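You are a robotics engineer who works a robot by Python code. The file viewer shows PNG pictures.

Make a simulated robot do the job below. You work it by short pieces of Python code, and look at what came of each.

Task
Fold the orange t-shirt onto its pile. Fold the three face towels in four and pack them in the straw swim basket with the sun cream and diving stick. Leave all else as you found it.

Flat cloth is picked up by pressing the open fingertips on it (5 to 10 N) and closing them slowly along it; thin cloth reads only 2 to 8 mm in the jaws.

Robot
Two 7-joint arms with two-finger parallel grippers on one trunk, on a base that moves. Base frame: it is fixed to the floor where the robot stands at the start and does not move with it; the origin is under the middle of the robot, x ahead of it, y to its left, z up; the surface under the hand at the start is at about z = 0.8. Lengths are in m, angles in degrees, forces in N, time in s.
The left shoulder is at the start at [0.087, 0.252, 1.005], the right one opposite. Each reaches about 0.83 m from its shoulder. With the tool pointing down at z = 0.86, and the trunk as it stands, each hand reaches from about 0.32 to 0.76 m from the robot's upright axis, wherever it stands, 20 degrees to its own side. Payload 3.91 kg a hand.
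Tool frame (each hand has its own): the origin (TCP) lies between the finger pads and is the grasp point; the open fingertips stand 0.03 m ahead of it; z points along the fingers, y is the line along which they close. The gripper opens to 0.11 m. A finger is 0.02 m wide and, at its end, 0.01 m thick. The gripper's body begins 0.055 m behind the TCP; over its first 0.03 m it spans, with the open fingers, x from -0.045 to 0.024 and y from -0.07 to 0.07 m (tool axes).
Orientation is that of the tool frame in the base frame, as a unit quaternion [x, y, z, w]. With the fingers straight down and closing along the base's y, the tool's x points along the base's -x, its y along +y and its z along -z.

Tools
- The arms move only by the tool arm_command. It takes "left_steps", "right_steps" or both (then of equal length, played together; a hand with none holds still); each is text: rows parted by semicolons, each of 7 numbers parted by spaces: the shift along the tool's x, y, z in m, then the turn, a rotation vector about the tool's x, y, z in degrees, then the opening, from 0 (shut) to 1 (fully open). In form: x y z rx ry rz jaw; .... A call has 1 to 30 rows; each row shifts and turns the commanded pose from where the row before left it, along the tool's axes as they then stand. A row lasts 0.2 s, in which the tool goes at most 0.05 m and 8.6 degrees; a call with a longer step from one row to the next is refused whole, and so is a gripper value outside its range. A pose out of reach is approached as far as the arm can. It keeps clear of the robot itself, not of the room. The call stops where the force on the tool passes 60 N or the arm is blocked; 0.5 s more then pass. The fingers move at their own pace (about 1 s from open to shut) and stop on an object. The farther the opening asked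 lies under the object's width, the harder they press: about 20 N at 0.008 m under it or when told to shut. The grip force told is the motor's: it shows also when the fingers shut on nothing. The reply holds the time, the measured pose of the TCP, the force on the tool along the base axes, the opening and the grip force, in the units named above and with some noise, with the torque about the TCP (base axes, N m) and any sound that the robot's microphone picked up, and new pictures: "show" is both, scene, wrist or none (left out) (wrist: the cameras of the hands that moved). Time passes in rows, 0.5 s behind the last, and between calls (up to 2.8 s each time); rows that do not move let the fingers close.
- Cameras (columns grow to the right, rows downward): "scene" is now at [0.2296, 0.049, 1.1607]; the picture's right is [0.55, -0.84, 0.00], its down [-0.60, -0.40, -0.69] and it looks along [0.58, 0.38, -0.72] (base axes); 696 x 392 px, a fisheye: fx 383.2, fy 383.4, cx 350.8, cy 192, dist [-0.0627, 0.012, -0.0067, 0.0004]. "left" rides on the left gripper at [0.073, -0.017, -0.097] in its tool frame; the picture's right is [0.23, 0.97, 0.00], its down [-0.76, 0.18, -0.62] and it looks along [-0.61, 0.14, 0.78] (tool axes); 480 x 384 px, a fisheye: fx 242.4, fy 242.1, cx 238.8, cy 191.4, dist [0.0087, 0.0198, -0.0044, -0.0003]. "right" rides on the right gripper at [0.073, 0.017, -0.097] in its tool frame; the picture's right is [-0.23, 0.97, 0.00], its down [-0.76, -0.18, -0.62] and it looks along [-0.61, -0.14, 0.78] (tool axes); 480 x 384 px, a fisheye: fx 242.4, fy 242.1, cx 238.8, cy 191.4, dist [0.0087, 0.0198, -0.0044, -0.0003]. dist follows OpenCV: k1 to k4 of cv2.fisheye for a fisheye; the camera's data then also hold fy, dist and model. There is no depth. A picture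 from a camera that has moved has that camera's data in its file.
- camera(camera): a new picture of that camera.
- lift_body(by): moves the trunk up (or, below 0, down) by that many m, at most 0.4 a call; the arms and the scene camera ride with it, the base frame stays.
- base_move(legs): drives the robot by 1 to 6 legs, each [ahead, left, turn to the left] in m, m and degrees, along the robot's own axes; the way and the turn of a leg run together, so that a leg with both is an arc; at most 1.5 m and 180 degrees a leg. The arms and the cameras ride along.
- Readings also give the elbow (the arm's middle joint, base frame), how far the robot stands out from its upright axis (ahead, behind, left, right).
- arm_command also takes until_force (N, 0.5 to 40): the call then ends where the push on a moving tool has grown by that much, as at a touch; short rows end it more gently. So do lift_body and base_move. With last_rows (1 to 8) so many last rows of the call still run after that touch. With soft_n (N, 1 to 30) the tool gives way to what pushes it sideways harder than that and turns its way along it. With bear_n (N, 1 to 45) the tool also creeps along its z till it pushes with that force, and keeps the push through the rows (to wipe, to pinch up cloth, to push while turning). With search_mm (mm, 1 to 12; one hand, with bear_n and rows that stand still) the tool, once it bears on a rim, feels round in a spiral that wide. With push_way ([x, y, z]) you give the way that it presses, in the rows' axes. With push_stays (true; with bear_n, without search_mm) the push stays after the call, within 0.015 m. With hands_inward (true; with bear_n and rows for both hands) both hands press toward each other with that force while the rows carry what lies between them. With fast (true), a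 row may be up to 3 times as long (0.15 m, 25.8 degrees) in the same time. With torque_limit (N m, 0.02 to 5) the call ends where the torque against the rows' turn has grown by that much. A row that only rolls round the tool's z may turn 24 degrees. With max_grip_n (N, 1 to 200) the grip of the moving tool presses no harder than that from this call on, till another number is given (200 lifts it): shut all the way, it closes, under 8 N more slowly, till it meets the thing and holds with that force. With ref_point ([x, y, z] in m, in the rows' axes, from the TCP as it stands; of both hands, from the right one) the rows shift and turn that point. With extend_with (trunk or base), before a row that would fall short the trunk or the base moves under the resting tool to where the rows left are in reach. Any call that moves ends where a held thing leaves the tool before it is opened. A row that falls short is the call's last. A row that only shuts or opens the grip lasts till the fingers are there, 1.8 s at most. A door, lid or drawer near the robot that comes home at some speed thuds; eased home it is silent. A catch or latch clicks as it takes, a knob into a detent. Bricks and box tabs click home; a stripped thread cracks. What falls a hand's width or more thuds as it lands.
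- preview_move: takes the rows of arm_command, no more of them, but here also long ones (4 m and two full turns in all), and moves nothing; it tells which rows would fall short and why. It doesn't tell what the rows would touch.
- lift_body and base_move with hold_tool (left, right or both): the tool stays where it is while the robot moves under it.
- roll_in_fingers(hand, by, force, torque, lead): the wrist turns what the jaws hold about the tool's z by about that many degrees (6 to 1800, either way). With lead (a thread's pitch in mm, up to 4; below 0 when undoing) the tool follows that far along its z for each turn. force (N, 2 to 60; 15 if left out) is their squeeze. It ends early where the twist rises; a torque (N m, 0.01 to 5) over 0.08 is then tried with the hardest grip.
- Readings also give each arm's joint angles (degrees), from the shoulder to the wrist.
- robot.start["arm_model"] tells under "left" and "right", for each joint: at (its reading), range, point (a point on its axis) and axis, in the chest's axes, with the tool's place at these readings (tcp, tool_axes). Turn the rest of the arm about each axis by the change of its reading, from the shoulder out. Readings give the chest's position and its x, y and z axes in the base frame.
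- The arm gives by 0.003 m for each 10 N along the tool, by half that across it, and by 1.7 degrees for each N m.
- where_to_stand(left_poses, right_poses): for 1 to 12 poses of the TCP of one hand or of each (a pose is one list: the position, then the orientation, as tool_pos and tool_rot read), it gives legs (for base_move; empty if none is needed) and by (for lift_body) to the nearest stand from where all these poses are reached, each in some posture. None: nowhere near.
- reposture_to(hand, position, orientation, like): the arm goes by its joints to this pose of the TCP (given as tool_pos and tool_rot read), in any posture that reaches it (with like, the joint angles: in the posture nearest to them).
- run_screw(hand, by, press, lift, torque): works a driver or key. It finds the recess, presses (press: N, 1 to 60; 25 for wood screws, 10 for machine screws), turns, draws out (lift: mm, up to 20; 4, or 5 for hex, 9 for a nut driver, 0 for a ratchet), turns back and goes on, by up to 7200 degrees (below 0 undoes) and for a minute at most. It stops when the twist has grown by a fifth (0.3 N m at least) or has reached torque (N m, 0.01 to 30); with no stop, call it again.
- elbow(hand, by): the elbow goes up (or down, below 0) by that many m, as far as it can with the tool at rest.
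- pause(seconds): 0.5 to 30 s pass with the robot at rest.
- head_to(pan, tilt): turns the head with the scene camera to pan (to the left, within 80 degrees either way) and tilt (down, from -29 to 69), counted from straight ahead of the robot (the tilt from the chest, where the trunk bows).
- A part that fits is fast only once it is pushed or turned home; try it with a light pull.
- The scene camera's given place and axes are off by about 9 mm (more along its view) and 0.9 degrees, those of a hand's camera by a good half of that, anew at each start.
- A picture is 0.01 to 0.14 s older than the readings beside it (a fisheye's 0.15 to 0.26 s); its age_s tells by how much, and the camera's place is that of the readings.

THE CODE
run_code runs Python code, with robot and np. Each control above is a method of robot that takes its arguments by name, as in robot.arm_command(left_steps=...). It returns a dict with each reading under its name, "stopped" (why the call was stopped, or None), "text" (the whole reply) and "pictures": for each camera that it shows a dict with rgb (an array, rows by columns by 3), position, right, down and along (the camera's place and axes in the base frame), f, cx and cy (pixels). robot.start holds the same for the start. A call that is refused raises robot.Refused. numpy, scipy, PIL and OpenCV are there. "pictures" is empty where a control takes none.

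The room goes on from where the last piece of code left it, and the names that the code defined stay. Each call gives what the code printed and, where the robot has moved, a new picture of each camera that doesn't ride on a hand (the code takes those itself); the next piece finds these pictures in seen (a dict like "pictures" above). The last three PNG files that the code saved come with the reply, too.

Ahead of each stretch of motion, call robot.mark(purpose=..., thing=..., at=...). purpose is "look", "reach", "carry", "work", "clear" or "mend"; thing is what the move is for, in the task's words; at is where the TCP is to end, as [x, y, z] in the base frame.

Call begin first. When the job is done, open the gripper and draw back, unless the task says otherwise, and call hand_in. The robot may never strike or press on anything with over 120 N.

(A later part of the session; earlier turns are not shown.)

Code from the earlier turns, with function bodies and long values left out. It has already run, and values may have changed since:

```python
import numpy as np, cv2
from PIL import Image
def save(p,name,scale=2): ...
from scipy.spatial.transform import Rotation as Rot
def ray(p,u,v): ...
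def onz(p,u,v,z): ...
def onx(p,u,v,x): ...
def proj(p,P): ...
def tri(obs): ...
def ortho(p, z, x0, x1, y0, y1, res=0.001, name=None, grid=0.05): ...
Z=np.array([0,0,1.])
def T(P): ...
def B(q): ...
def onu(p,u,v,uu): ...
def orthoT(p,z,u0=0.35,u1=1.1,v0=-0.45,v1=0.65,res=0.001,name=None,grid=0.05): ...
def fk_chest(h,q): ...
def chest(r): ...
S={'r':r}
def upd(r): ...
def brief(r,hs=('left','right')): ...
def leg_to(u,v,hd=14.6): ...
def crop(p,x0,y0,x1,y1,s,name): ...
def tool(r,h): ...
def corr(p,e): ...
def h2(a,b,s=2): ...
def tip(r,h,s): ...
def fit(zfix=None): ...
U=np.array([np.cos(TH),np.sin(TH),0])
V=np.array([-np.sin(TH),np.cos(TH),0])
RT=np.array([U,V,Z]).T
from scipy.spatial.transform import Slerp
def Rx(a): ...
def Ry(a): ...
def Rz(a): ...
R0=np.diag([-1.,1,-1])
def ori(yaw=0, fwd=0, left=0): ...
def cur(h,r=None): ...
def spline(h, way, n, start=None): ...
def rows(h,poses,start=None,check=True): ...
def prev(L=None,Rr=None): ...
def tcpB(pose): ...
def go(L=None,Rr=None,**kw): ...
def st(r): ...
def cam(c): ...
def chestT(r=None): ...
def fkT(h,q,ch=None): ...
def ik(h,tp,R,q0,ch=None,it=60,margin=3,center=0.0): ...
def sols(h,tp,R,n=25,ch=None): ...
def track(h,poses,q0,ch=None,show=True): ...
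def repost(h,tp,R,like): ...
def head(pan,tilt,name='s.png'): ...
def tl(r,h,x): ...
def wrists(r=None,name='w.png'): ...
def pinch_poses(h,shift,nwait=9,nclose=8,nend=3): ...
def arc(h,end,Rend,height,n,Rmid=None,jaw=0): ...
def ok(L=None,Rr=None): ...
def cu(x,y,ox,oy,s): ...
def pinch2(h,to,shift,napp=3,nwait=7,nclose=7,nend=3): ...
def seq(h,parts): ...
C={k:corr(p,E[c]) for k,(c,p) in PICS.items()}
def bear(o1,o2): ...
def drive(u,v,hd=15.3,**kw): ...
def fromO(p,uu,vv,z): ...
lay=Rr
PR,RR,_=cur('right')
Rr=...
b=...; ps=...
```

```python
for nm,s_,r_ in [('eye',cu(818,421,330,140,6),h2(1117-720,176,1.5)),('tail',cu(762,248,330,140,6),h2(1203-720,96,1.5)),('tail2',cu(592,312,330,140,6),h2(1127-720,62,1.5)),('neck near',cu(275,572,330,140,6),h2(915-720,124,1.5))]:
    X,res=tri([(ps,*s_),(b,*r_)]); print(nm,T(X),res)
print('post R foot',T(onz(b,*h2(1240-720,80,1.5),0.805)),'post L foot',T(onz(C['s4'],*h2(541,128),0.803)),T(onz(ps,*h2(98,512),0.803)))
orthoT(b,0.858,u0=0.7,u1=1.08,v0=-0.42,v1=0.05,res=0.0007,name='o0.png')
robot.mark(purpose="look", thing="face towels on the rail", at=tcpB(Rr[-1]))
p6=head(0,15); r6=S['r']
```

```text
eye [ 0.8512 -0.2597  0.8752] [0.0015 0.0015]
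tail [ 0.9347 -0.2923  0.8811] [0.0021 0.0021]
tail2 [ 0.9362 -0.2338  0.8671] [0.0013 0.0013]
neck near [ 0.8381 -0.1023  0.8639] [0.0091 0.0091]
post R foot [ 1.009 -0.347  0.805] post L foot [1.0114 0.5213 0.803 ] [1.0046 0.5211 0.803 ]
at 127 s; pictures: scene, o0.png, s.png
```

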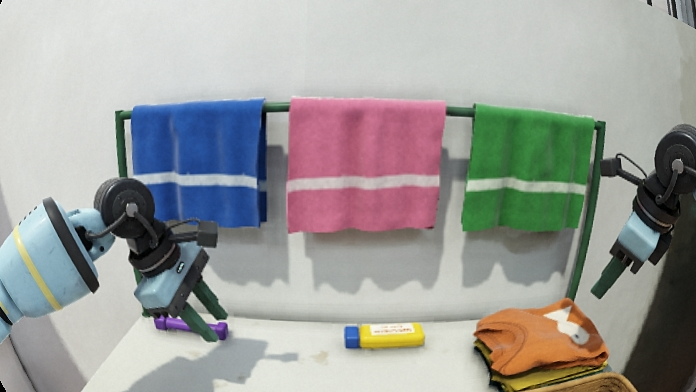

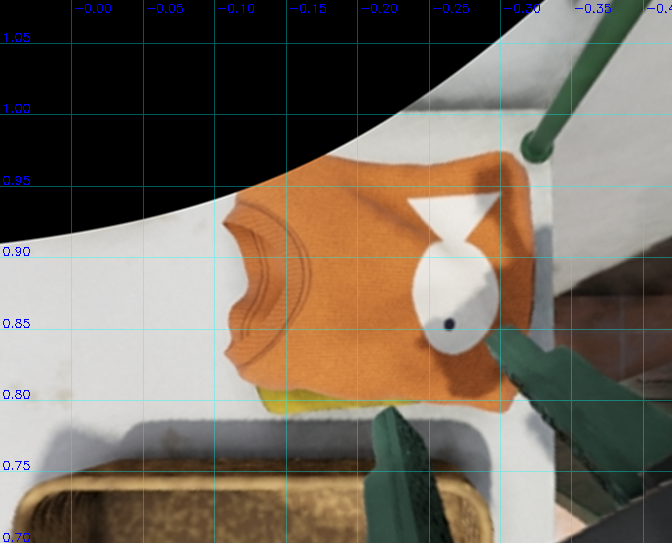

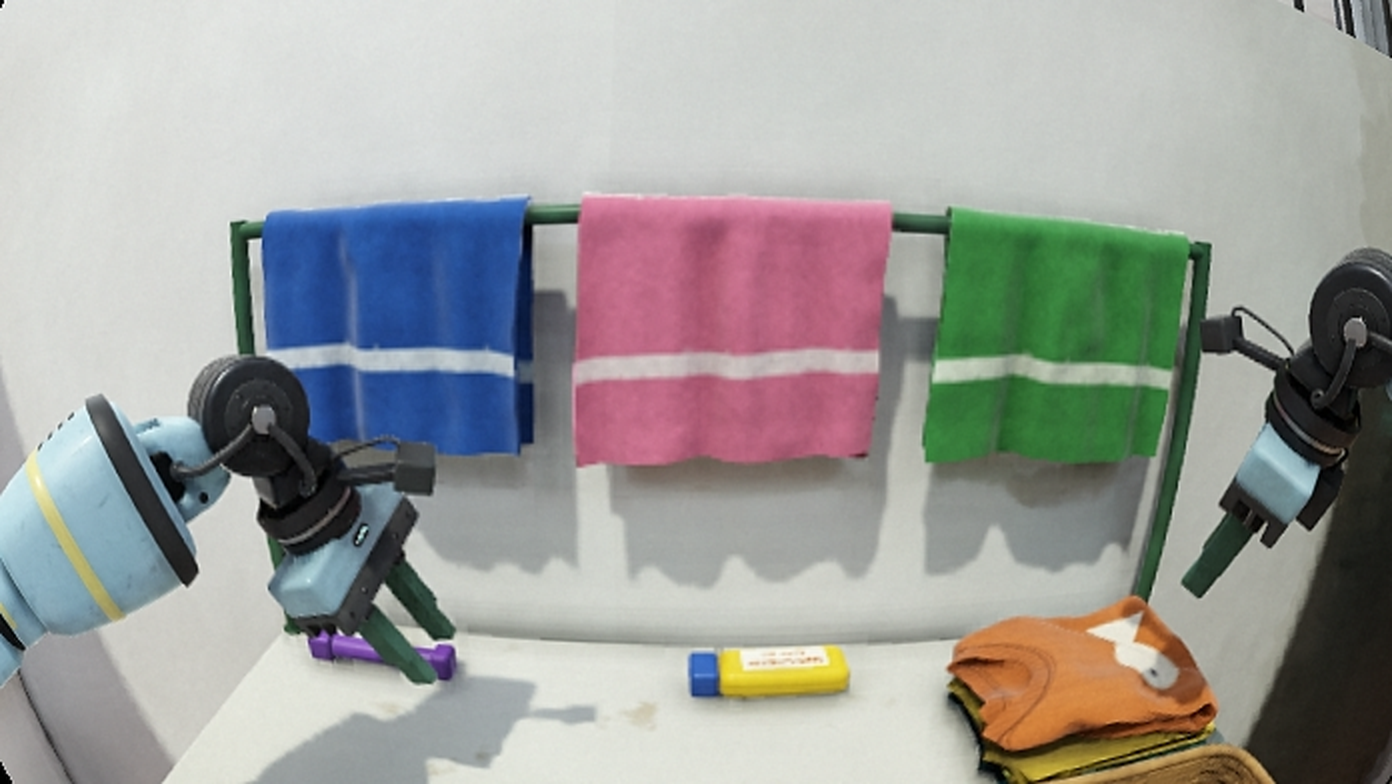

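```python
def front(p,u,v0=-0.4,v1=0.58,z0=0.95,z1=1.28,res=0.0007,name=None):
    vs=np.arange(v1,v0,-res); zs=np.arange(z1,z0,-res); Zg,Vg=np.meshgrid(zs,vs,indexing='ij')
    P=u*U+Vg[...,None]*V+Zg[...,None]*Z; uv=proj(p,P).astype(np.float32)
    im=np.ascontiguousarray(cv2.remap(p['rgb'],uv[...,0],uv[...,1],cv2.INTER_CUBIC)); ov=im.copy()
    for z in np.arange(np.ceil(z0/.05)*.05,z1,.05):
        r=int(round((z1-z)/res)); cv2.line(ov,(0,r),(im.shape[1],r),(0,255,255),1)
        for t in (im,ov): cv2.putText(t,f'{z:.2f}',(2,r-2),0,0.4,(0,0,255),1)
    for v in np.arange(np.ceil(v0/.05)*.05,v1,.05):
        c=int(round((v1-v)/res)); cv2.line(ov,(c,0),(c,im.shape[0]),(0,255,255),1)
        for t in (im,ov): cv2.putText(t,f'{v:.2f}',(c+2,12),0,0.4,(0,0,255),1)
    im=cv2.addWeighted(im,.65,ov,.35,0)
    if name: Image.fromarray(im).save(name)
    return im
Image.fromarray(np.vstack([front(p6,1.008),front(C['s1'],1.008)])).save('o0.png')
print('post top',T(tri([(p6,*h2(238,221)),(C['s1'],*cu(87,123,90,110,4))])[0]))
for nm,x,y in [('blue br front',(519,455),(478,480)),('blue br back',(533,442),(503,467)),('pink bl',(578,466),(560,501)),('pink tr',(891,202),(1020,95)),('green bl',(926,462),(1094,502))]:
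    X,res=tri([(p6,*h2(*x)),(C['s1'],*cu(*y,90,110,4))]); print(nm,T(X),res)
print('wall', T(onz(b,*h2(1180-720,22,1.5),0.80)))
```

```text
post top [1.1816 0.6424 1.2091]
blue br front [1.0074 0.2578 1.01  ] [0.0012 0.0012]
blue br back [1.0364 0.2525 1.0108] [0.0004 0.0004]
pink bl [1.0069 0.2092 1.0014] [0.0002 0.0002]
pink tr [ 1.0188 -0.0345  1.2166] [0.0006 0.0006]
green bl [ 1.0044 -0.0756  1.0095] [0.0006 0.0006]
wall [ 1.0357 -0.2689  0.8   ]
at 127 s; pictures: o0.png
```

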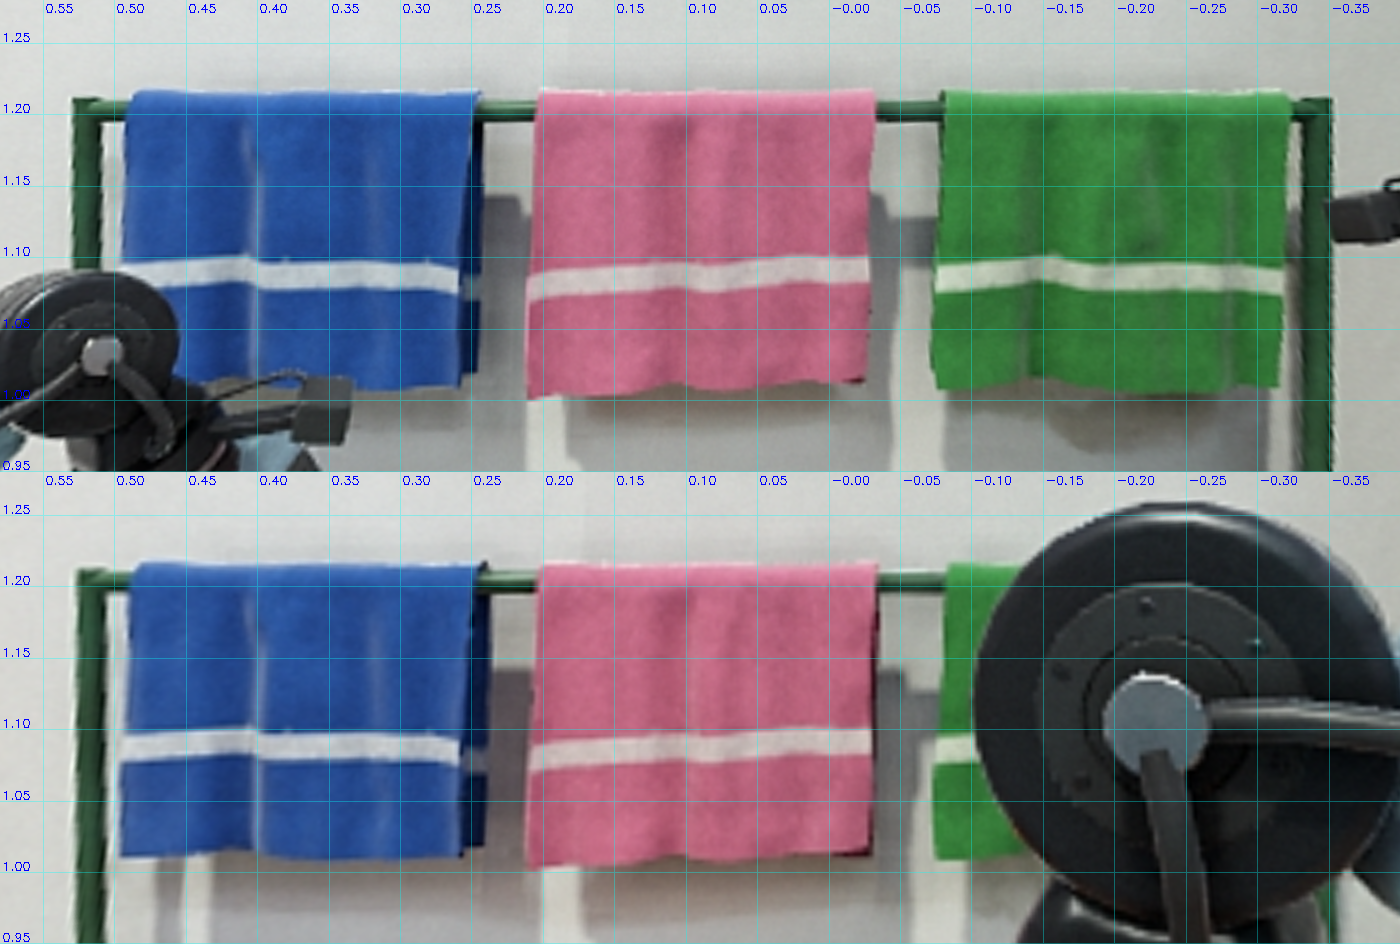

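```python
cR0=Ry(35.5)
def chAt(u,v,dh=0): return np.array([u,v,0])+Rz(dh)@np.array([0.0715,0,1.017]),Rz(dh)@cR0
print(chestT(),chAt(0.177,0.112,-0.1))
def railori(h,lean,az):
    s=1 if h=='left' else -1
    return Ry(-lean)@Rx(-s*az)@Rz(90*s)@R0
def tryik(h,tp,R,ch,seed=None):
    seed=[140,20,-85,60,-85,70,-60] if seed is None else seed
    q,e,a,pts=ik(h,tp,R,seed,ch,it=80,center=0.05); 
    print(' ',h,np.round(tp,3),q.round(0),'err %.3f %.1f'%(e,a),'elb',pts[3].round(2),'wr',pts[5].round(2)); return q
for ub in (0.26,0.30):
  for lean in (35,45,55):
    print(ub,lean); tryik('left',[1.016,0.183,1.198],railori('left',lean,20),chAt(ub,0.085))
def w2s(L=None,Rr=None):
    f=lambda ps:[[*map(float,B(np.array(t)-0.03*R[:,2])),*map(float,Rot.from_matrix(RT@R).as_quat())] for t,R in ps]
    kw={}
    if L: kw['left_poses']=f(L)
    if Rr: kw['right_poses']=f(Rr)
    r=robot.where_to_stand(**kw); print(r['text']); return r
for lean in (35,45):
    w2s([([1.016,0.183,1.198],railori('left',lean,20))],[([1.016,-0.013,1.198],railori('right',lean,20))]);
```

```text
(array([0.2494, 0.1137, 1.0177]), array([[ 0.8151,  0.0014,  0.5793],
       [-0.0012,  1.    , -0.0008],
       [-0.5793, -0.    ,  0.8151]])) (array([0.2485, 0.1119, 1.017 ]), array([[ 0.8141,  0.0017,  0.5807],
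       [-0.0014,  1.    , -0.001 ],
       [-0.5807,  0.    ,  0.8141]]))
0.26 35
  left [1.016 0.183 1.198] [158.  -6. -79.   5. -81.  85. -83.] err 0.027 2.7 elb [0.62 0.27 1.19] wr [0.88 0.25 1.36]
0.26 45
  left [1.016 0.183 1.198] [153.   9. -71.  36. -94.  77. -68.] err 0.000 0.0 elb [0.64 0.36 1.17] wr [0.87 0.26 1.34]
0.26 55
  left [1.016 0.183 1.198] [ 149.   18.  -71.   56. -102.   69.  -59.] err 0.000 0.0 elb [0.64 0.41 1.14] wr [0.85 0.26 1.32]
0.3 35
  left [1.016 0.183 1.198] [156.   8. -72.  34. -89.  87. -66.] err 0.000 0.0 elb [0.67 0.36 1.18] wr [0.9  0.26 1.37]
0.3 45
  left [1.016 0.183 1.198] [151.  17. -69.  56. -97.  80. -57.] err 0.000 0.0 elb [0.68 0.41 1.16] wr [0.87 0.26 1.34]
0.3 55
  left [1.016 0.183 1.198] [ 148.   23.  -69.   70. -105.   73.  -51.] err 0.000 0.0 elb [0.68 0.44 1.14] wr [0.85 0.26 1.32]
legs: [[0.225, 0.0, 0.0]]
by: 0.1
legs: [[0.225, 0.0, 0.0]]
by: 0.1
at 127 s; pictures: scene
```

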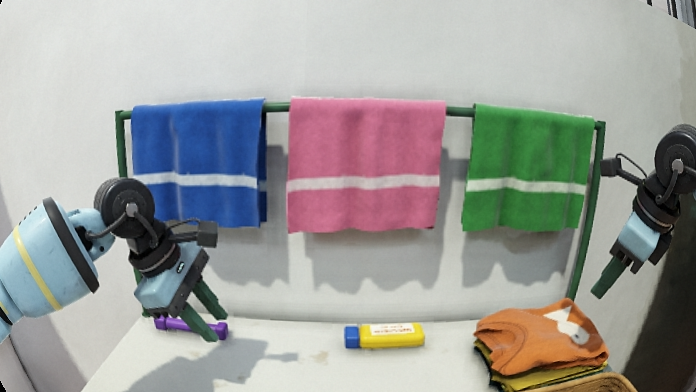

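```python
def handcam(h,tp,R):
    s=-1 if h=='left' else 1; P=np.array(tp)-0.03*R[:,2]
    p=dict(p0_left); p['position']=B(P+R@np.array([0.073,0.017*s,-0.097]))
    for k,v in dict(right=[-0.23*s,0.97,0],down=[-0.76,-0.18*s,-0.62],along=[-0.61,-0.14*s,0.78]).items(): p[k]=B(R@np.array(v)/np.linalg.norm(v))
    return p
ca=handcam('left',[0.4832,0.3169,0.8276],ori(90,0,-24)); cb=handcam('right',[0.4821,0.1953,0.8224],ori(-90,0,24))
for nm,x,y in [('torso corner',(648,375),(0,135)),('torso corner2',(717,128),(73,378)),('knee R',(503,118),(262,270)),('knee L',(478,268),(228,118)),('foot R',(480,170),(265,235))]:
    X,res=tri([(ca,*h2(*x,1.5)),(cb,*h2(*y,1.5))]); print(nm,T(X)-[0.123,0.257,0],res)
print('foot on floor',T(onz(cb,*h2(230,185,1.5),0.03))-[0.123,0.257,0],T(onz(cb,*h2(283,160,1.5),0.03))-[0.123,0.257,0],T(onz(ca,*h2(455,165,1.5),0.03))-[0.123,0.257,0])
```

```text
torso corner [-0.0695  0.1635  0.6832] [0.0022 0.0022]
torso corner2 [-0.0336 -0.1601  0.704 ] [0.007 0.007]
knee R [ 0.1803 -0.1094  0.5227] [0.0094 0.0094]
knee L [0.1974 0.0883 0.5738] [0.015 0.015]
foot R [ 0.0943 -0.074   0.2653] [0.0141 0.0141]
foot on floor [-0.0482  0.0714  0.03  ] [0.1166 0.0965 0.03  ] [ 0.0555 -0.1018  0.03  ]
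at 127 s; pictures: none, as the robot has not moved
```

```python
LEAN=39
RLr=railori('left',LEAN,18); RRr=railori('right',LEAN,18)
def basepos(): r=S['r']; return T([*r['robot x, y, heading'][:2],0])
d=np.array([0.295,0.095,0])-basepos(); print(d)
gL=np.array([1.012,0.182,1.203]); gR=np.array([1.012,-0.012,1.203])
preL=gL-0.055*RLr[:,2]; preR=gR-0.055*RRr[:,2]
L=spline('left',[(0.5,[0.83,0.27,1.08],railori('left',28,22),.36),(1,preL-d,RLr,.36)],14)
Rr=spline('right',[(0.5,[0.83,-0.13,1.13],ori(-115,32,12),.36),(1,preR-d,RRr,.36)],14)
if ok(L,Rr):
    robot.mark(purpose="reach", thing="pink face towel", at=tcpB((gL,RLr)))
    r=go(L,Rr)
    drive(0.295,0.095)
    a,b=wrists(); ps=cam('scene'); save(ps,'s.png')
```

```text
[ 0.1178 -0.0167  0.    ]
every row is in reach
t 130.5 stopped None chest [0.249 0.114 1.018]
  left tip [0.861  0.216  1.2435] z [ 0.59 -0.31 -0.74] F [-0.2, -0.6, 0.2] gap 0.0403 gf 0.1 q [157.7, 11.2, -65.3, 42.7, -95.9, 92.0, -60.2] elb [0.54 0.4  1.19]
  right tip [ 0.8619 -0.0128  1.244 ] z [ 0.6   0.31 -0.74] F [0.1, 0.1, -0.2] gap 0.0393 gf 0.1 q [160.9, 14.8, -75.3, 43.4, -86.3, 88.6, -61.7] elb [ 0.53 -0.2   1.2 ]
  >> left joints allow a turn about the tool's z of: [110.0, -230.0]
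  >> right joints allow a turn about the tool's z of: [230.0, -110.0]
base [0.2986 0.0957] 15.3
t 132.0 stopped None chest [0.367 0.097 1.018]
  left tip [0.9789 0.2004 1.2427] z [ 0.6  -0.31 -0.74] F [0.3, -0.1, 0.2] gap 0.0403 gf 0.0 q [157.6, 11.3, -65.3, 43.0, -96.0, 91.9, -60.1] elb [0.66 0.39 1.19]
  right tip [ 0.9803 -0.0286  1.2433] z [ 0.6   0.31 -0.74] F [0.0, -0.2, -0.2] gap 0.0393 gf 0.1 q [160.9, 14.9, -75.3, 43.7, -86.3, 88.6, -61.4] elb [ 0.65 -0.21  1.2 ]
at 132 s; pictures: scene, w.png, s.png
```

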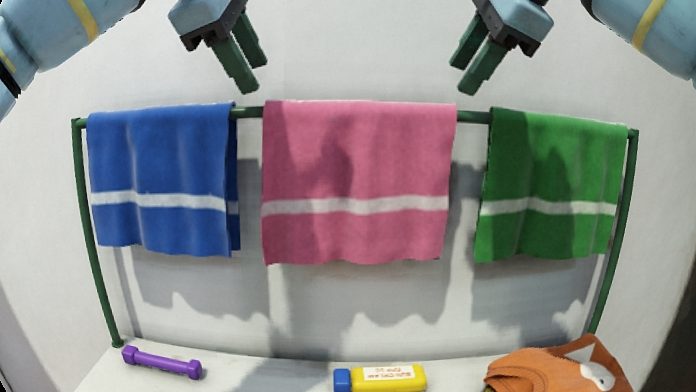

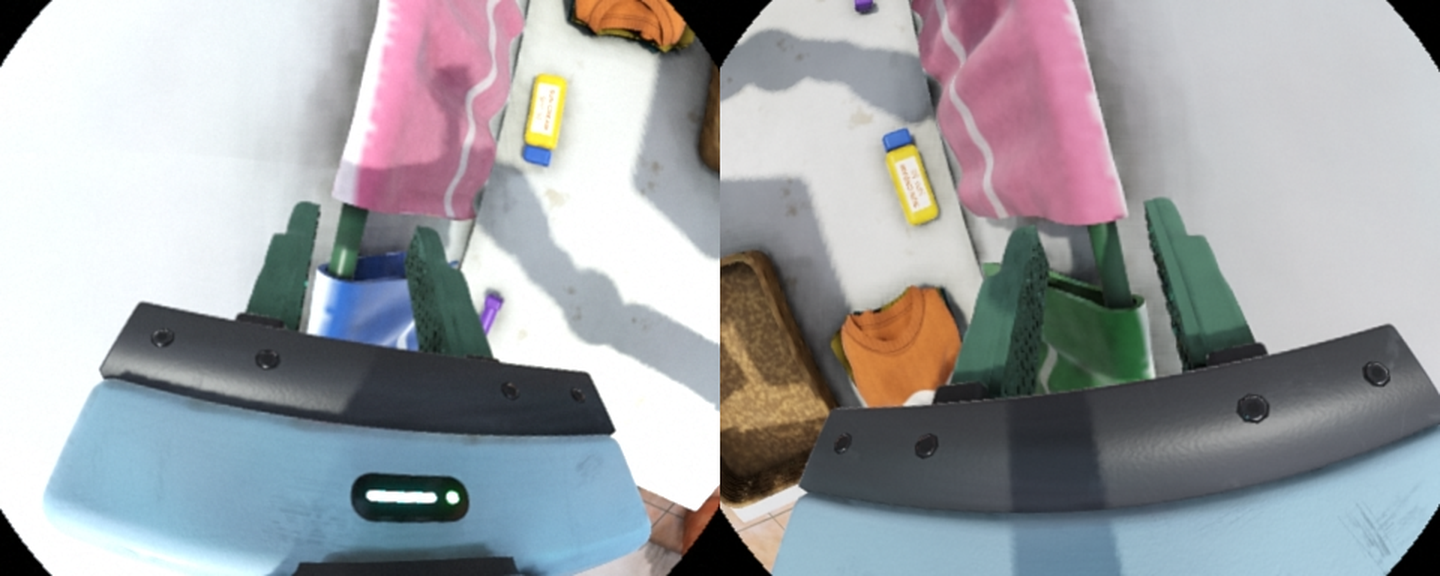

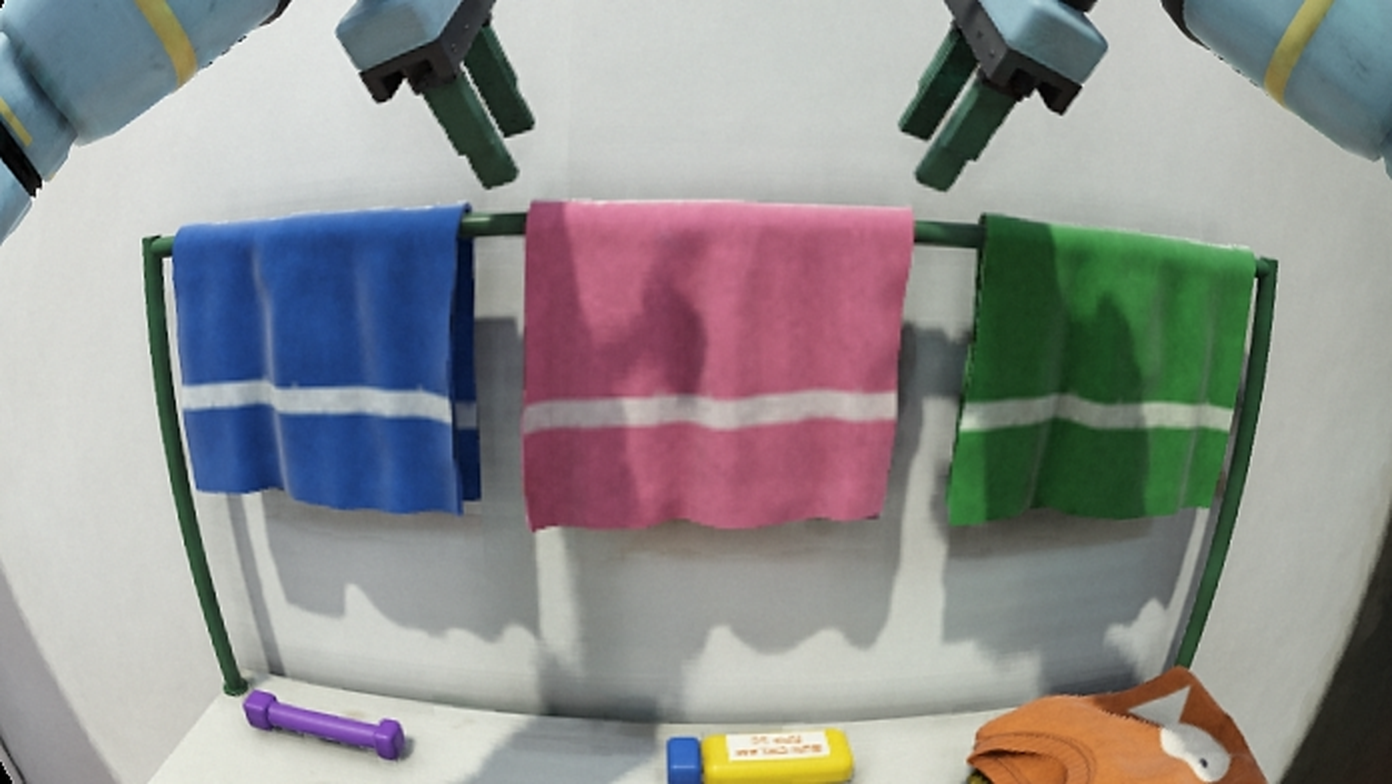

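```python
def railuz(obs):
    A=[];bb=[]
    for p,u,v in obs:
        d=T(ray(p,u,v))[[0,2]]; n=np.array([-d[1],d[0]]); n/=np.linalg.norm(n); A.append(n); bb.append(n@T(p['position'])[[0,2]])
    return np.linalg.lstsq(np.array(A),np.array(bb),rcond=None)[0]
def dark_center(p,row,c0,c1):
    im=p['rgb'].astype(float); g=(im[row,c0:c1,1]-0.5*(im[row,c0:c1,0]+im[row,c0:c1,2])); w=np.clip(g-6,0,None); w=(w>0).astype(float); return c0+(w*np.arange(len(w))).sum()/w.sum(),w.sum()
ca_,w1=dark_center(a,158,220,248); cb_,w2=dark_center(b,168,243,275); print(ca_,w1,cb_,w2)
xl=railuz([(a,ca_,158),(ps,*h2(497,224))]); xr=railuz([(b,cb_,168),(ps,*h2(947,235))]); print('rail L',xl,'rail R',xr)
print('pink edges',T(onu(ps,*h2(527,215),1.005)),T(onu(ps,*h2(913,220),1.005)),T(onz(a,*h2(350,205,1.5),1.212)),T(onz(b,*h2(1108-720,222,1.5),1.212)))
# rail in each tool frame
for h,x,v in (('left',xl,0.2),('right',xr,-0.03)):
    P,R,_=cur(h); print(h,R.T@(np.array([x[0],v,x[1]])-P))
# fingers seen from the head
for h,s,uv in [('left',1,(502,180)),('left',-1,(520,130)),('right',-1,(932,183)),('right',1,(915,132))]:
    print(h,s,proj(ps,tip(S['r'],h,s))*2+.5,uv)
Image.fromarray(np.hstack([a['rgb'][100:260,150:330],b['rgb'][100:260,150:330]])).resize((1440,640),Image.BICUBIC).save('c.png')
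```

```text
231.5 20.0 258.0 21.0
rail L [1.0105 1.2   ] rail R [1.0157 1.1989]
pink edges [1.005  0.2026 1.2053] [ 1.005  -0.0311  1.2073] [1.0053 0.1956 1.212 ] [ 1.011  -0.0358  1.212 ]
left [-0.0161  0.0021  0.0506]
right [-0.0189 -0.0002  0.0535]
left 1 [512.1029 179.0559] (502, 180)
left -1 [528.9691 127.6561] (520, 130)
right -1 [930.7593 186.7601] (932, 183)
right 1 [913.8628 136.2936] (915, 132)
at 132 s; pictures: c.png
```

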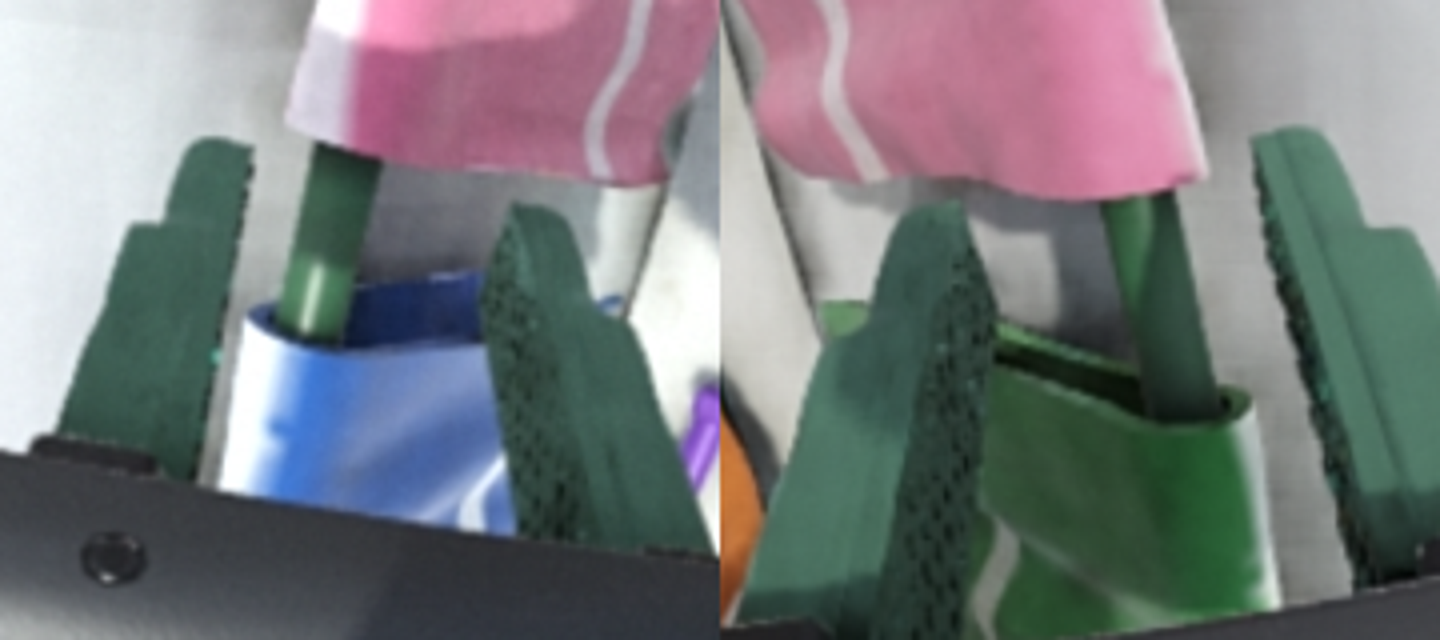

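```python
dn=np.array([np.sin(np.radians(LEAN)),0,-np.cos(np.radians(LEAN))])
gL=np.array([xl[0],0.176,xl[1]])+0.005*dn; gR=np.array([xr[0],-0.016,xr[1]])+0.005*dn
L=spline('left',[(1,gL,RLr,.36)],6); Rr=spline('right',[(1,gR,RRr,.36)],6)
if ok(L,Rr):
    robot.mark(purpose="reach", thing="pink face towel", at=tcpB(L[-1]))
    r=go(L,Rr,until_force=5); a,b=wrists()
```

```text
every row is in reach
t 135.1 stopped None chest [0.367 0.097 1.018]
  left tip [1.0129 0.1754 1.1962] z [ 0.6  -0.31 -0.74] F [0.1, -0.3, 0.2] gap 0.0403 gf 0.2 q [152.8, 8.7, -66.9, 41.7, -97.7, 86.2, -60.1] elb [0.67 0.37 1.17]
  right tip [ 1.0177 -0.0169  1.1959] z [ 0.6   0.31 -0.74] F [-0.1, 0.0, 0.1] gap 0.0393 gf 0.1 q [155.7, 13.4, -76.5, 42.5, -88.1, 83.1, -62.6] elb [ 0.66 -0.2   1.18]
  >> left joints allow a turn about the tool's z of: [110.0, -230.0]
  >> right joints allow a turn about the tool's z of: [230.0, -110.0]
at 136 s; pictures: scene, w.png
```

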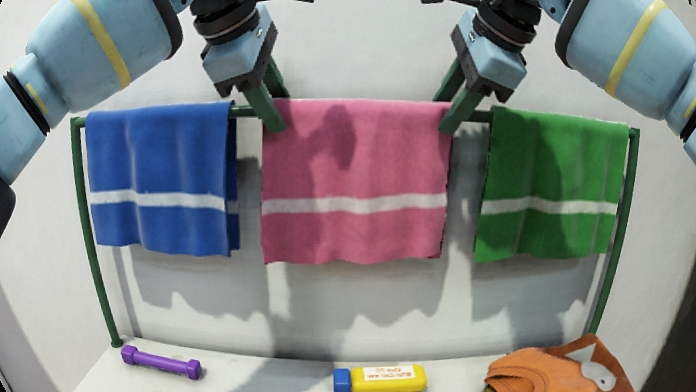

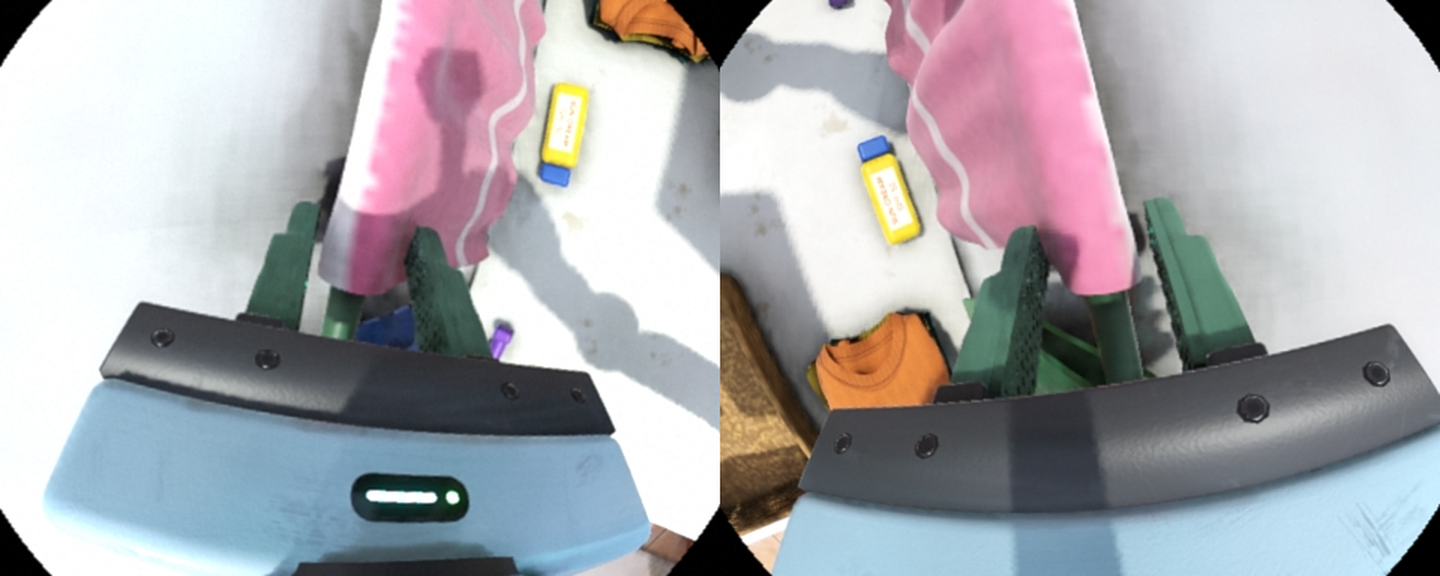

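```python
PL,RL,_=cur('left'); PR,RR,_=cur('right')
robot.mark(purpose="work", thing="pink face towel, pinch its fold off the rail", at=tcpB((PL-0.03*dn,RL)))
r=go([(PL,RL,0)],[(PR,RR,0)],max_grip_n=7)
PL,RL,_=cur('left'); PR,RR,_=cur('right')
L=[(PL-dn*0.0016*i,RL,0) for i in range(1,19)]; Rr=[(PR-dn*0.0016*i,RR,0) for i in range(1,19)]
if 0.008<r['left_finger_gap']<0.03 and 0.008<r['right_finger_gap']<0.03: r=go(L,Rr)
a,b=wrists()
```

```text
t 137.7 stopped None chest [0.367 0.097 1.018]
  left tip [1.0142 0.1756 1.198 ] z [ 0.6  -0.31 -0.74] F [4.0, -0.3, 3.1] gap 0.0218 gf 5.6 q [153.0, 8.6, -66.9, 41.4, -97.9, 85.9, -60.1] elb [0.67 0.37 1.17]
  right tip [ 1.0175 -0.017   1.1955] z [ 0.6   0.31 -0.74] F [-0.4, 0.3, -0.1] gap 0.0218 gf 6.2 q [155.6, 13.7, -76.5, 43.3, -88.2, 82.9, -62.4] elb [ 0.66 -0.21  1.18]
  >> left joints allow a turn about the tool's z of: [110.0, -230.0]
  >> right joints allow a turn about the tool's z of: [230.0, -110.0]
t 142.4 stopped None chest [0.367 0.097 1.018]
  left tip [0.9951 0.1753 1.2187] z [ 0.6  -0.31 -0.74] F [-0.1, -0.6, 0.4] gap 0.0065 gf 9.0 q [155.2, 8.9, -66.4, 42.5, -97.1, 88.6, -58.8] elb [0.67 0.37 1.18]
  right tip [ 1.0005 -0.0163  1.2179] z [ 0.6   0.31 -0.74] F [0.2, 0.3, -0.3] gap 0.0065 gf 8.1 q [158.0, 13.8, -75.9, 43.7, -87.6, 85.2, -61.5] elb [ 0.66 -0.21  1.19]
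  >> left joints allow a turn about the tool's z of: [110.0, -230.0]
  >> right joints allow a turn about the tool's z of: [230.0, -110.0]
at 143 s; pictures: scene, w.png
```

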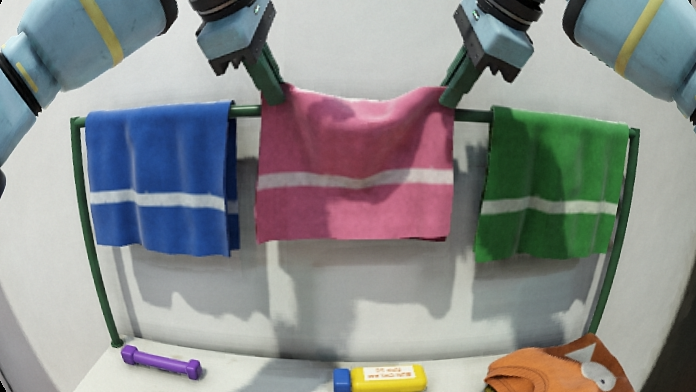

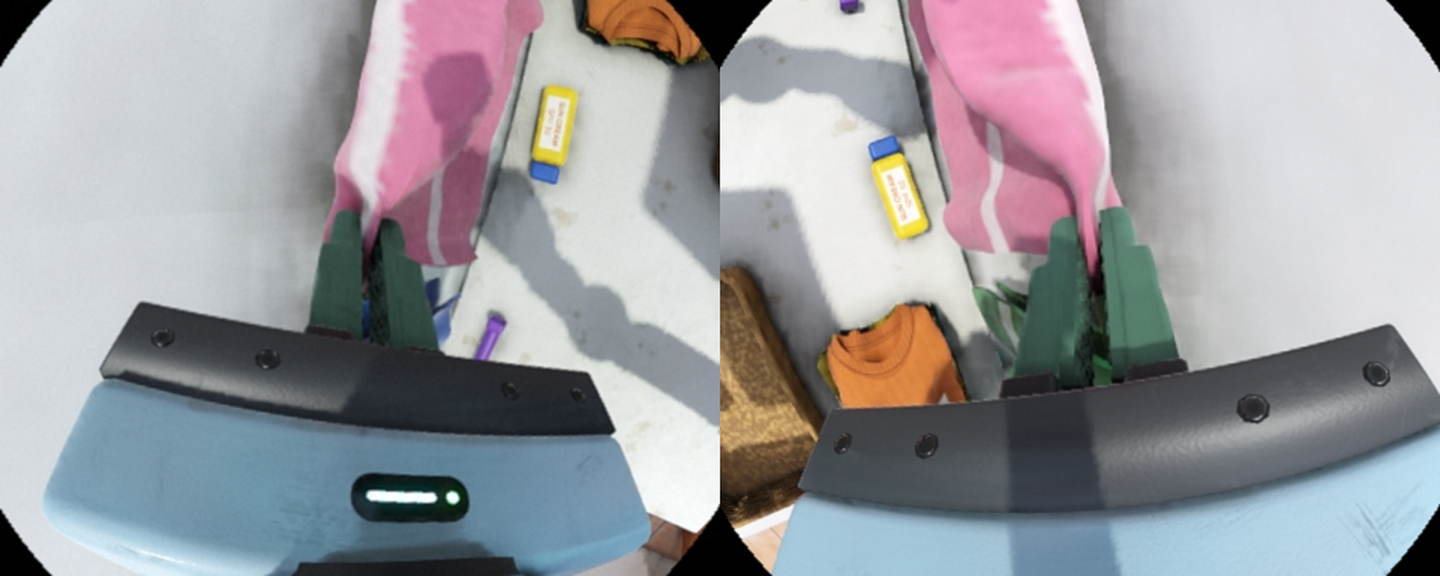

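```python
PL,RL,_=cur('left'); PR,RR,_=cur('right')
L=spline('left',[(0.5,[0.945,0.177,1.31],railori('left',54,18),0),(1,[0.875,0.177,1.385],railori('left',64,18),0)],14)
Rr=spline('right',[(0.5,[0.947,-0.018,1.31],railori('right',54,18),0),(1,[0.875,-0.018,1.385],railori('right',64,18),0)],14)
if ok(L,Rr):
    robot.mark(purpose="carry", thing="pink face towel", at=tcpB(([0.77,0.09,0.82],R0)))
    r=go(L,Rr,max_grip_n=15)
    ps=cam('scene'); save(ps,'s.png'); a,b=wrists()
```

```text
every row is in reach
t 146.3 stopped None chest [0.367 0.097 1.019]
  left tip [0.8739 0.1767 1.3852] z [ 0.86 -0.31 -0.41] F [0.7, -0.9, -0.2] gap 0.0055 gf 20.5 q [164.9, 16.1, -55.7, 66.6, -109.3, 91.2, -48.8] elb [0.62 0.42 1.23]
  right tip [ 0.8747 -0.0178  1.385 ] z [ 0.85  0.31 -0.42] F [0.1, -0.1, -0.5] gap 0.0055 gf 20.0 q [163.4, 19.5, -52.8, 68.0, -109.4, 93.3, -51.7] elb [ 0.62 -0.24  1.22]
  >> left joints allow a turn about the tool's z of: [120.0, -240.0]
  >> right joints allow a turn about the tool's z of: [240.0, -120.0]
at 147 s; pictures: scene, s.png, w.png
```

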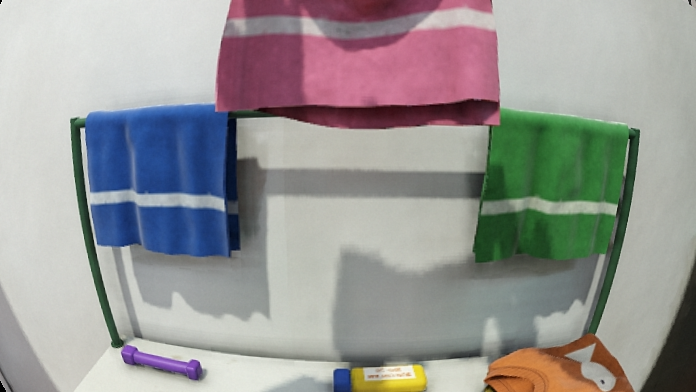

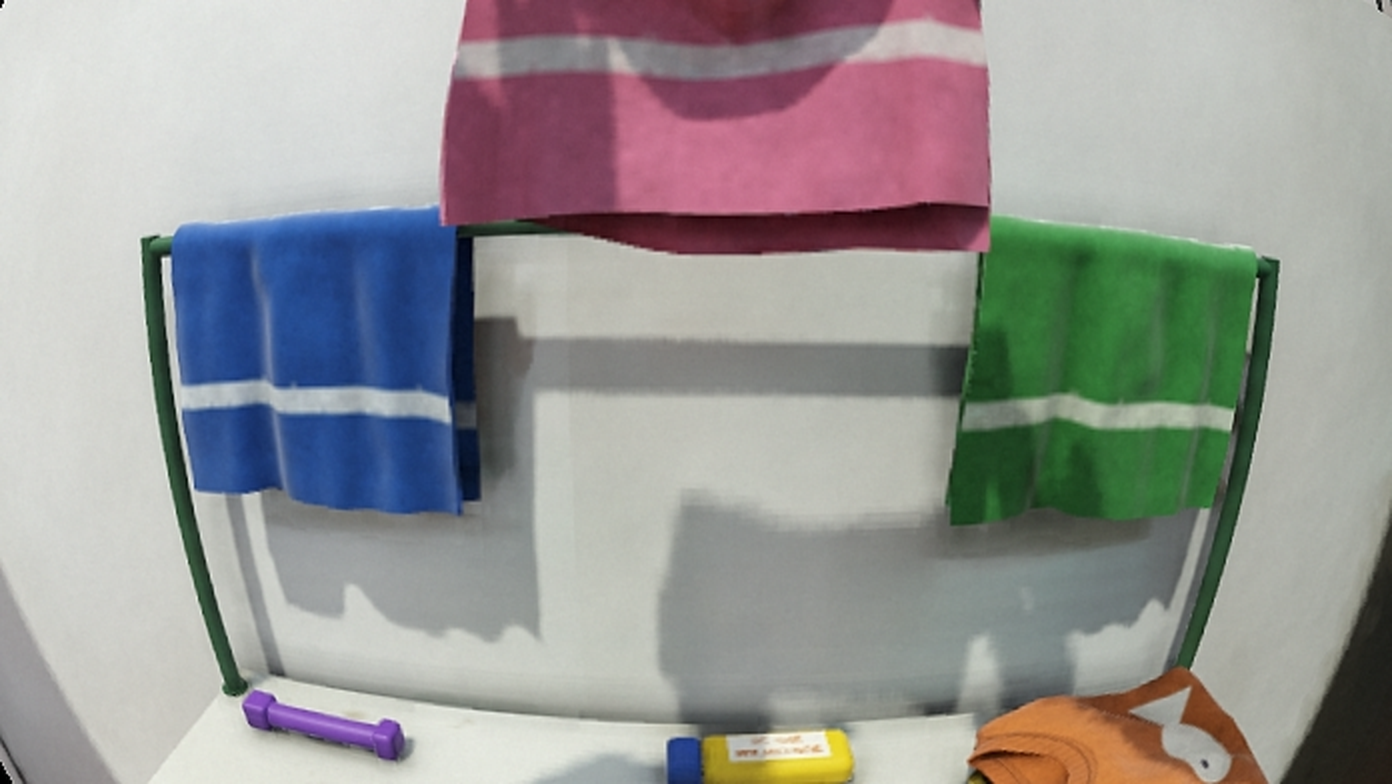

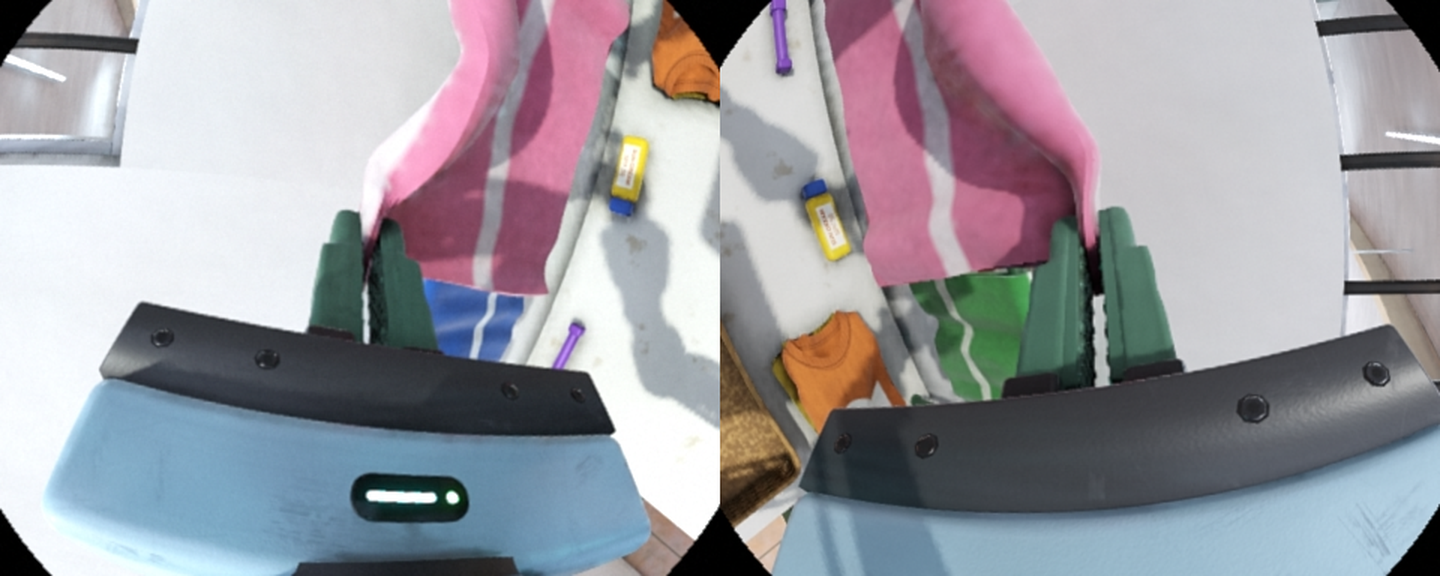

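```python
drive(0.15,0.10)
ps=head(5,42,None)
def laypath(uc=0.69,half=0.104,n1=22,n2=16,v0=0.325,v1=0.108):
    PL,RL,_=cur('left'); PR,RR,_=cur('right')
    c0=(PL+PR)/2; d0=PL-PR; a0=np.degrees(np.arctan2(d0[1],d0[0])); h0=np.linalg.norm(d0[:2])/2
    RL1=ori(0,4,8); RR1=ori(-180,14,34); RL2=ori(0,6,16); RR2=ori(-180,14,30)
    sL=Slerp([0,1],Rot.from_matrix([RL,RL1])); sR=Slerp([0,1],Rot.from_matrix([RR,RR1]))
    c1=np.array([uc,v0+0.005,1.015]); L=[];Rr=[]
    for i in range(1,n1+1):
        s=i/n1; w=0.5*s+0.5*(1-np.cos(np.pi*s))/2; c=c0+(c1-c0)*w; an=np.radians(a0*(1-s)); hh=h0+(half-h0)*min(1,2*s)
        e=np.array([np.cos(an),np.sin(an),0])*hh
        L.append((c+e,sL(s).as_matrix(),0)); Rr.append((c-e,sR(s).as_matrix(),0))
    def second(h,u,Ra,Rb,start):
        return spline(h,[(0.15,[u,v0-0.02,0.988],Ra,0),(0.45,[u,v0-0.095,0.928],Ra,0),(0.75,[u,v1+0.05,0.868],Rb,0),(1,[u,v1,0.826],Rb,0)],n2,start)
    return L,Rr,second('left',uc+half,RL1,RL2,L[-1]),second('right',uc-half,RR1,RR2,Rr[-1])
L1,R1,L2,R2=laypath()
ok(L1,R1); ok(L1[3::4]+[L1[-1]]+L2,R1[3::4]+[R1[-1]]+R2)
rows('left',L1); rows('right',R1)
track('left',L1[3::6]+L2[::5],S['r']['left_joint angles']); track('right',R1[3::6]+R2[::5],S['r']['right_joint angles']);
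```

```text
base [0.1487 0.0982] 15.5
t 150.9 stopped None chest [0.22  0.101 1.018]
  left tip [0.7273 0.1808 1.3847] z [ 0.86 -0.31 -0.42] F [0.3, -1.1, -0.1] gap 0.0055 gf 20.2 q [164.9, 16.1, -55.8, 66.6, -109.3, 91.2, -48.8] elb [0.48 0.42 1.23]
  right tip [ 0.7279 -0.0141  1.3848] z [ 0.85  0.31 -0.42] F [0.0, 0.3, -0.3] gap 0.0055 gf 20.1 q [163.3, 19.6, -52.8, 68.2, -109.4, 93.1, -51.7] elb [ 0.48 -0.24  1.22]
right hand would fall short: row 7, 8, 9, 10, 11, 12, 13, 14, 15, 16, 17, 18, 19, 20, 21 (row 7: the arm would meet the robot's body; short by 0.02 m and 5.0 degrees; another posture of the arm reaches the last pose; with extend_with the robot looks for a place from which the rows are in reach)
right hand would fall short: row 2, 3, 4, 5, 6, 7, 8, 9, 10, 11, 12, 13, 14, 15, 16, 17, 18, 19, 20, 21, 22 (row 2: the arm would meet the robot's body; short by 0.047 m and 11.0 degrees; another posture of the arm reaches the last pose; with extend_with the robot looks for a place from which the rows are in reach)
   [0.75  0.211 1.337] [ 161.   18.  -53.   61. -102.   96.  -71.] err 0.000 0.0 elb [0.49 0.43 1.21] wr [0.59 0.29 1.47]
   [0.778 0.27  1.221] [ 154.   24.  -59.   59.  -92.  103. -100.] err 0.000 0.0 elb [0.51 0.46 1.17] wr [0.67 0.34 1.4 ]
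   [0.793 0.318 1.097] [ 149.   27.  -74.   59.  -87.  107. -125.] err 0.000 0.0 elb [0.52 0.48 1.14] wr [0.74 0.35 1.31]
   [0.794 0.33  1.015] [ 148.   22.  -91.   57.  -85.  109. -146.] err 0.000 0.0 elb [0.53 0.45 1.13] wr [0.78 0.3  1.23]
   [0.794 0.321 1.004] [ 149.   22.  -95.   59.  -82.  106. -145.] err 0.000 0.0 elb [0.53 0.45 1.13] wr [0.78 0.29 1.22]
   [0.794 0.249 0.943] [ 145.   16.  -97.   62.  -81.  100. -136.] err 0.000 0.0 elb [0.55 0.42 1.11] wr [0.78 0.22 1.16]
   [0.794 0.172 0.88 ] [ 140.    3. -102.   56.  -85.   97. -130.] err 0.000 0.0 elb [0.56 0.34 1.09] wr [0.77 0.12 1.09]
   [0.794 0.108 0.826] [ 134.  -10. -104.   43.  -88.   95. -130.] err 0.000 0.0 elb [0.56 0.27 1.05] wr [0.77 0.05 1.04]
   [0.694 0.02  1.337] [ 163.   17.  -53.   74. -107.  103.  -23.] err 0.000 0.0 elb [ 0.48 -0.22  1.22] wr [ 0.52 -0.03  1.46]
   [0.643 0.114 1.221] [158.  10. -59.  85. -96. 105.  28.] err 0.000 0.0 elb [ 0.51 -0.19  1.2 ] wr [0.51 0.06 1.39]
   [0.604 0.232 1.097] [148.   0. -65.  90. -93.  94.  71.] err 0.000 0.0 elb [ 0.54 -0.12  1.15] wr [0.51 0.15 1.28]
   [0.586 0.33  1.015] [138.  -8. -69.  88. -98.  78. 103.] err 0.000 0.0 elb [ 0.55 -0.08  1.09] wr [0.53 0.21 1.19]
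   [0.586 0.321 1.004] [137.  -5. -71.  91. -97.  77. 104.] err 0.000 0.0 elb [ 0.55 -0.09  1.08] wr [0.53 0.2  1.18]
   [0.586 0.249 0.943] [ 130.    8.  -75.  108. -102.   74.  107.] err 0.000 0.0 elb [ 0.57 -0.17  1.04] wr [0.53 0.13 1.12]
   [0.586 0.172 0.88 ] [ 125.   21.  -79.  120. -105.   73.  106.] err 0.000 0.0 elb [ 0.56 -0.24  1.01] wr [0.53 0.06 1.06]
   [0.586 0.108 0.826] [ 119.   33.  -82.  128. -110.   69.  101.] err 0.000 0.0 elb [ 0.53 -0.31  0.98] wr [0.53 0.   1.01]
at 153 s; pictures: scene
```

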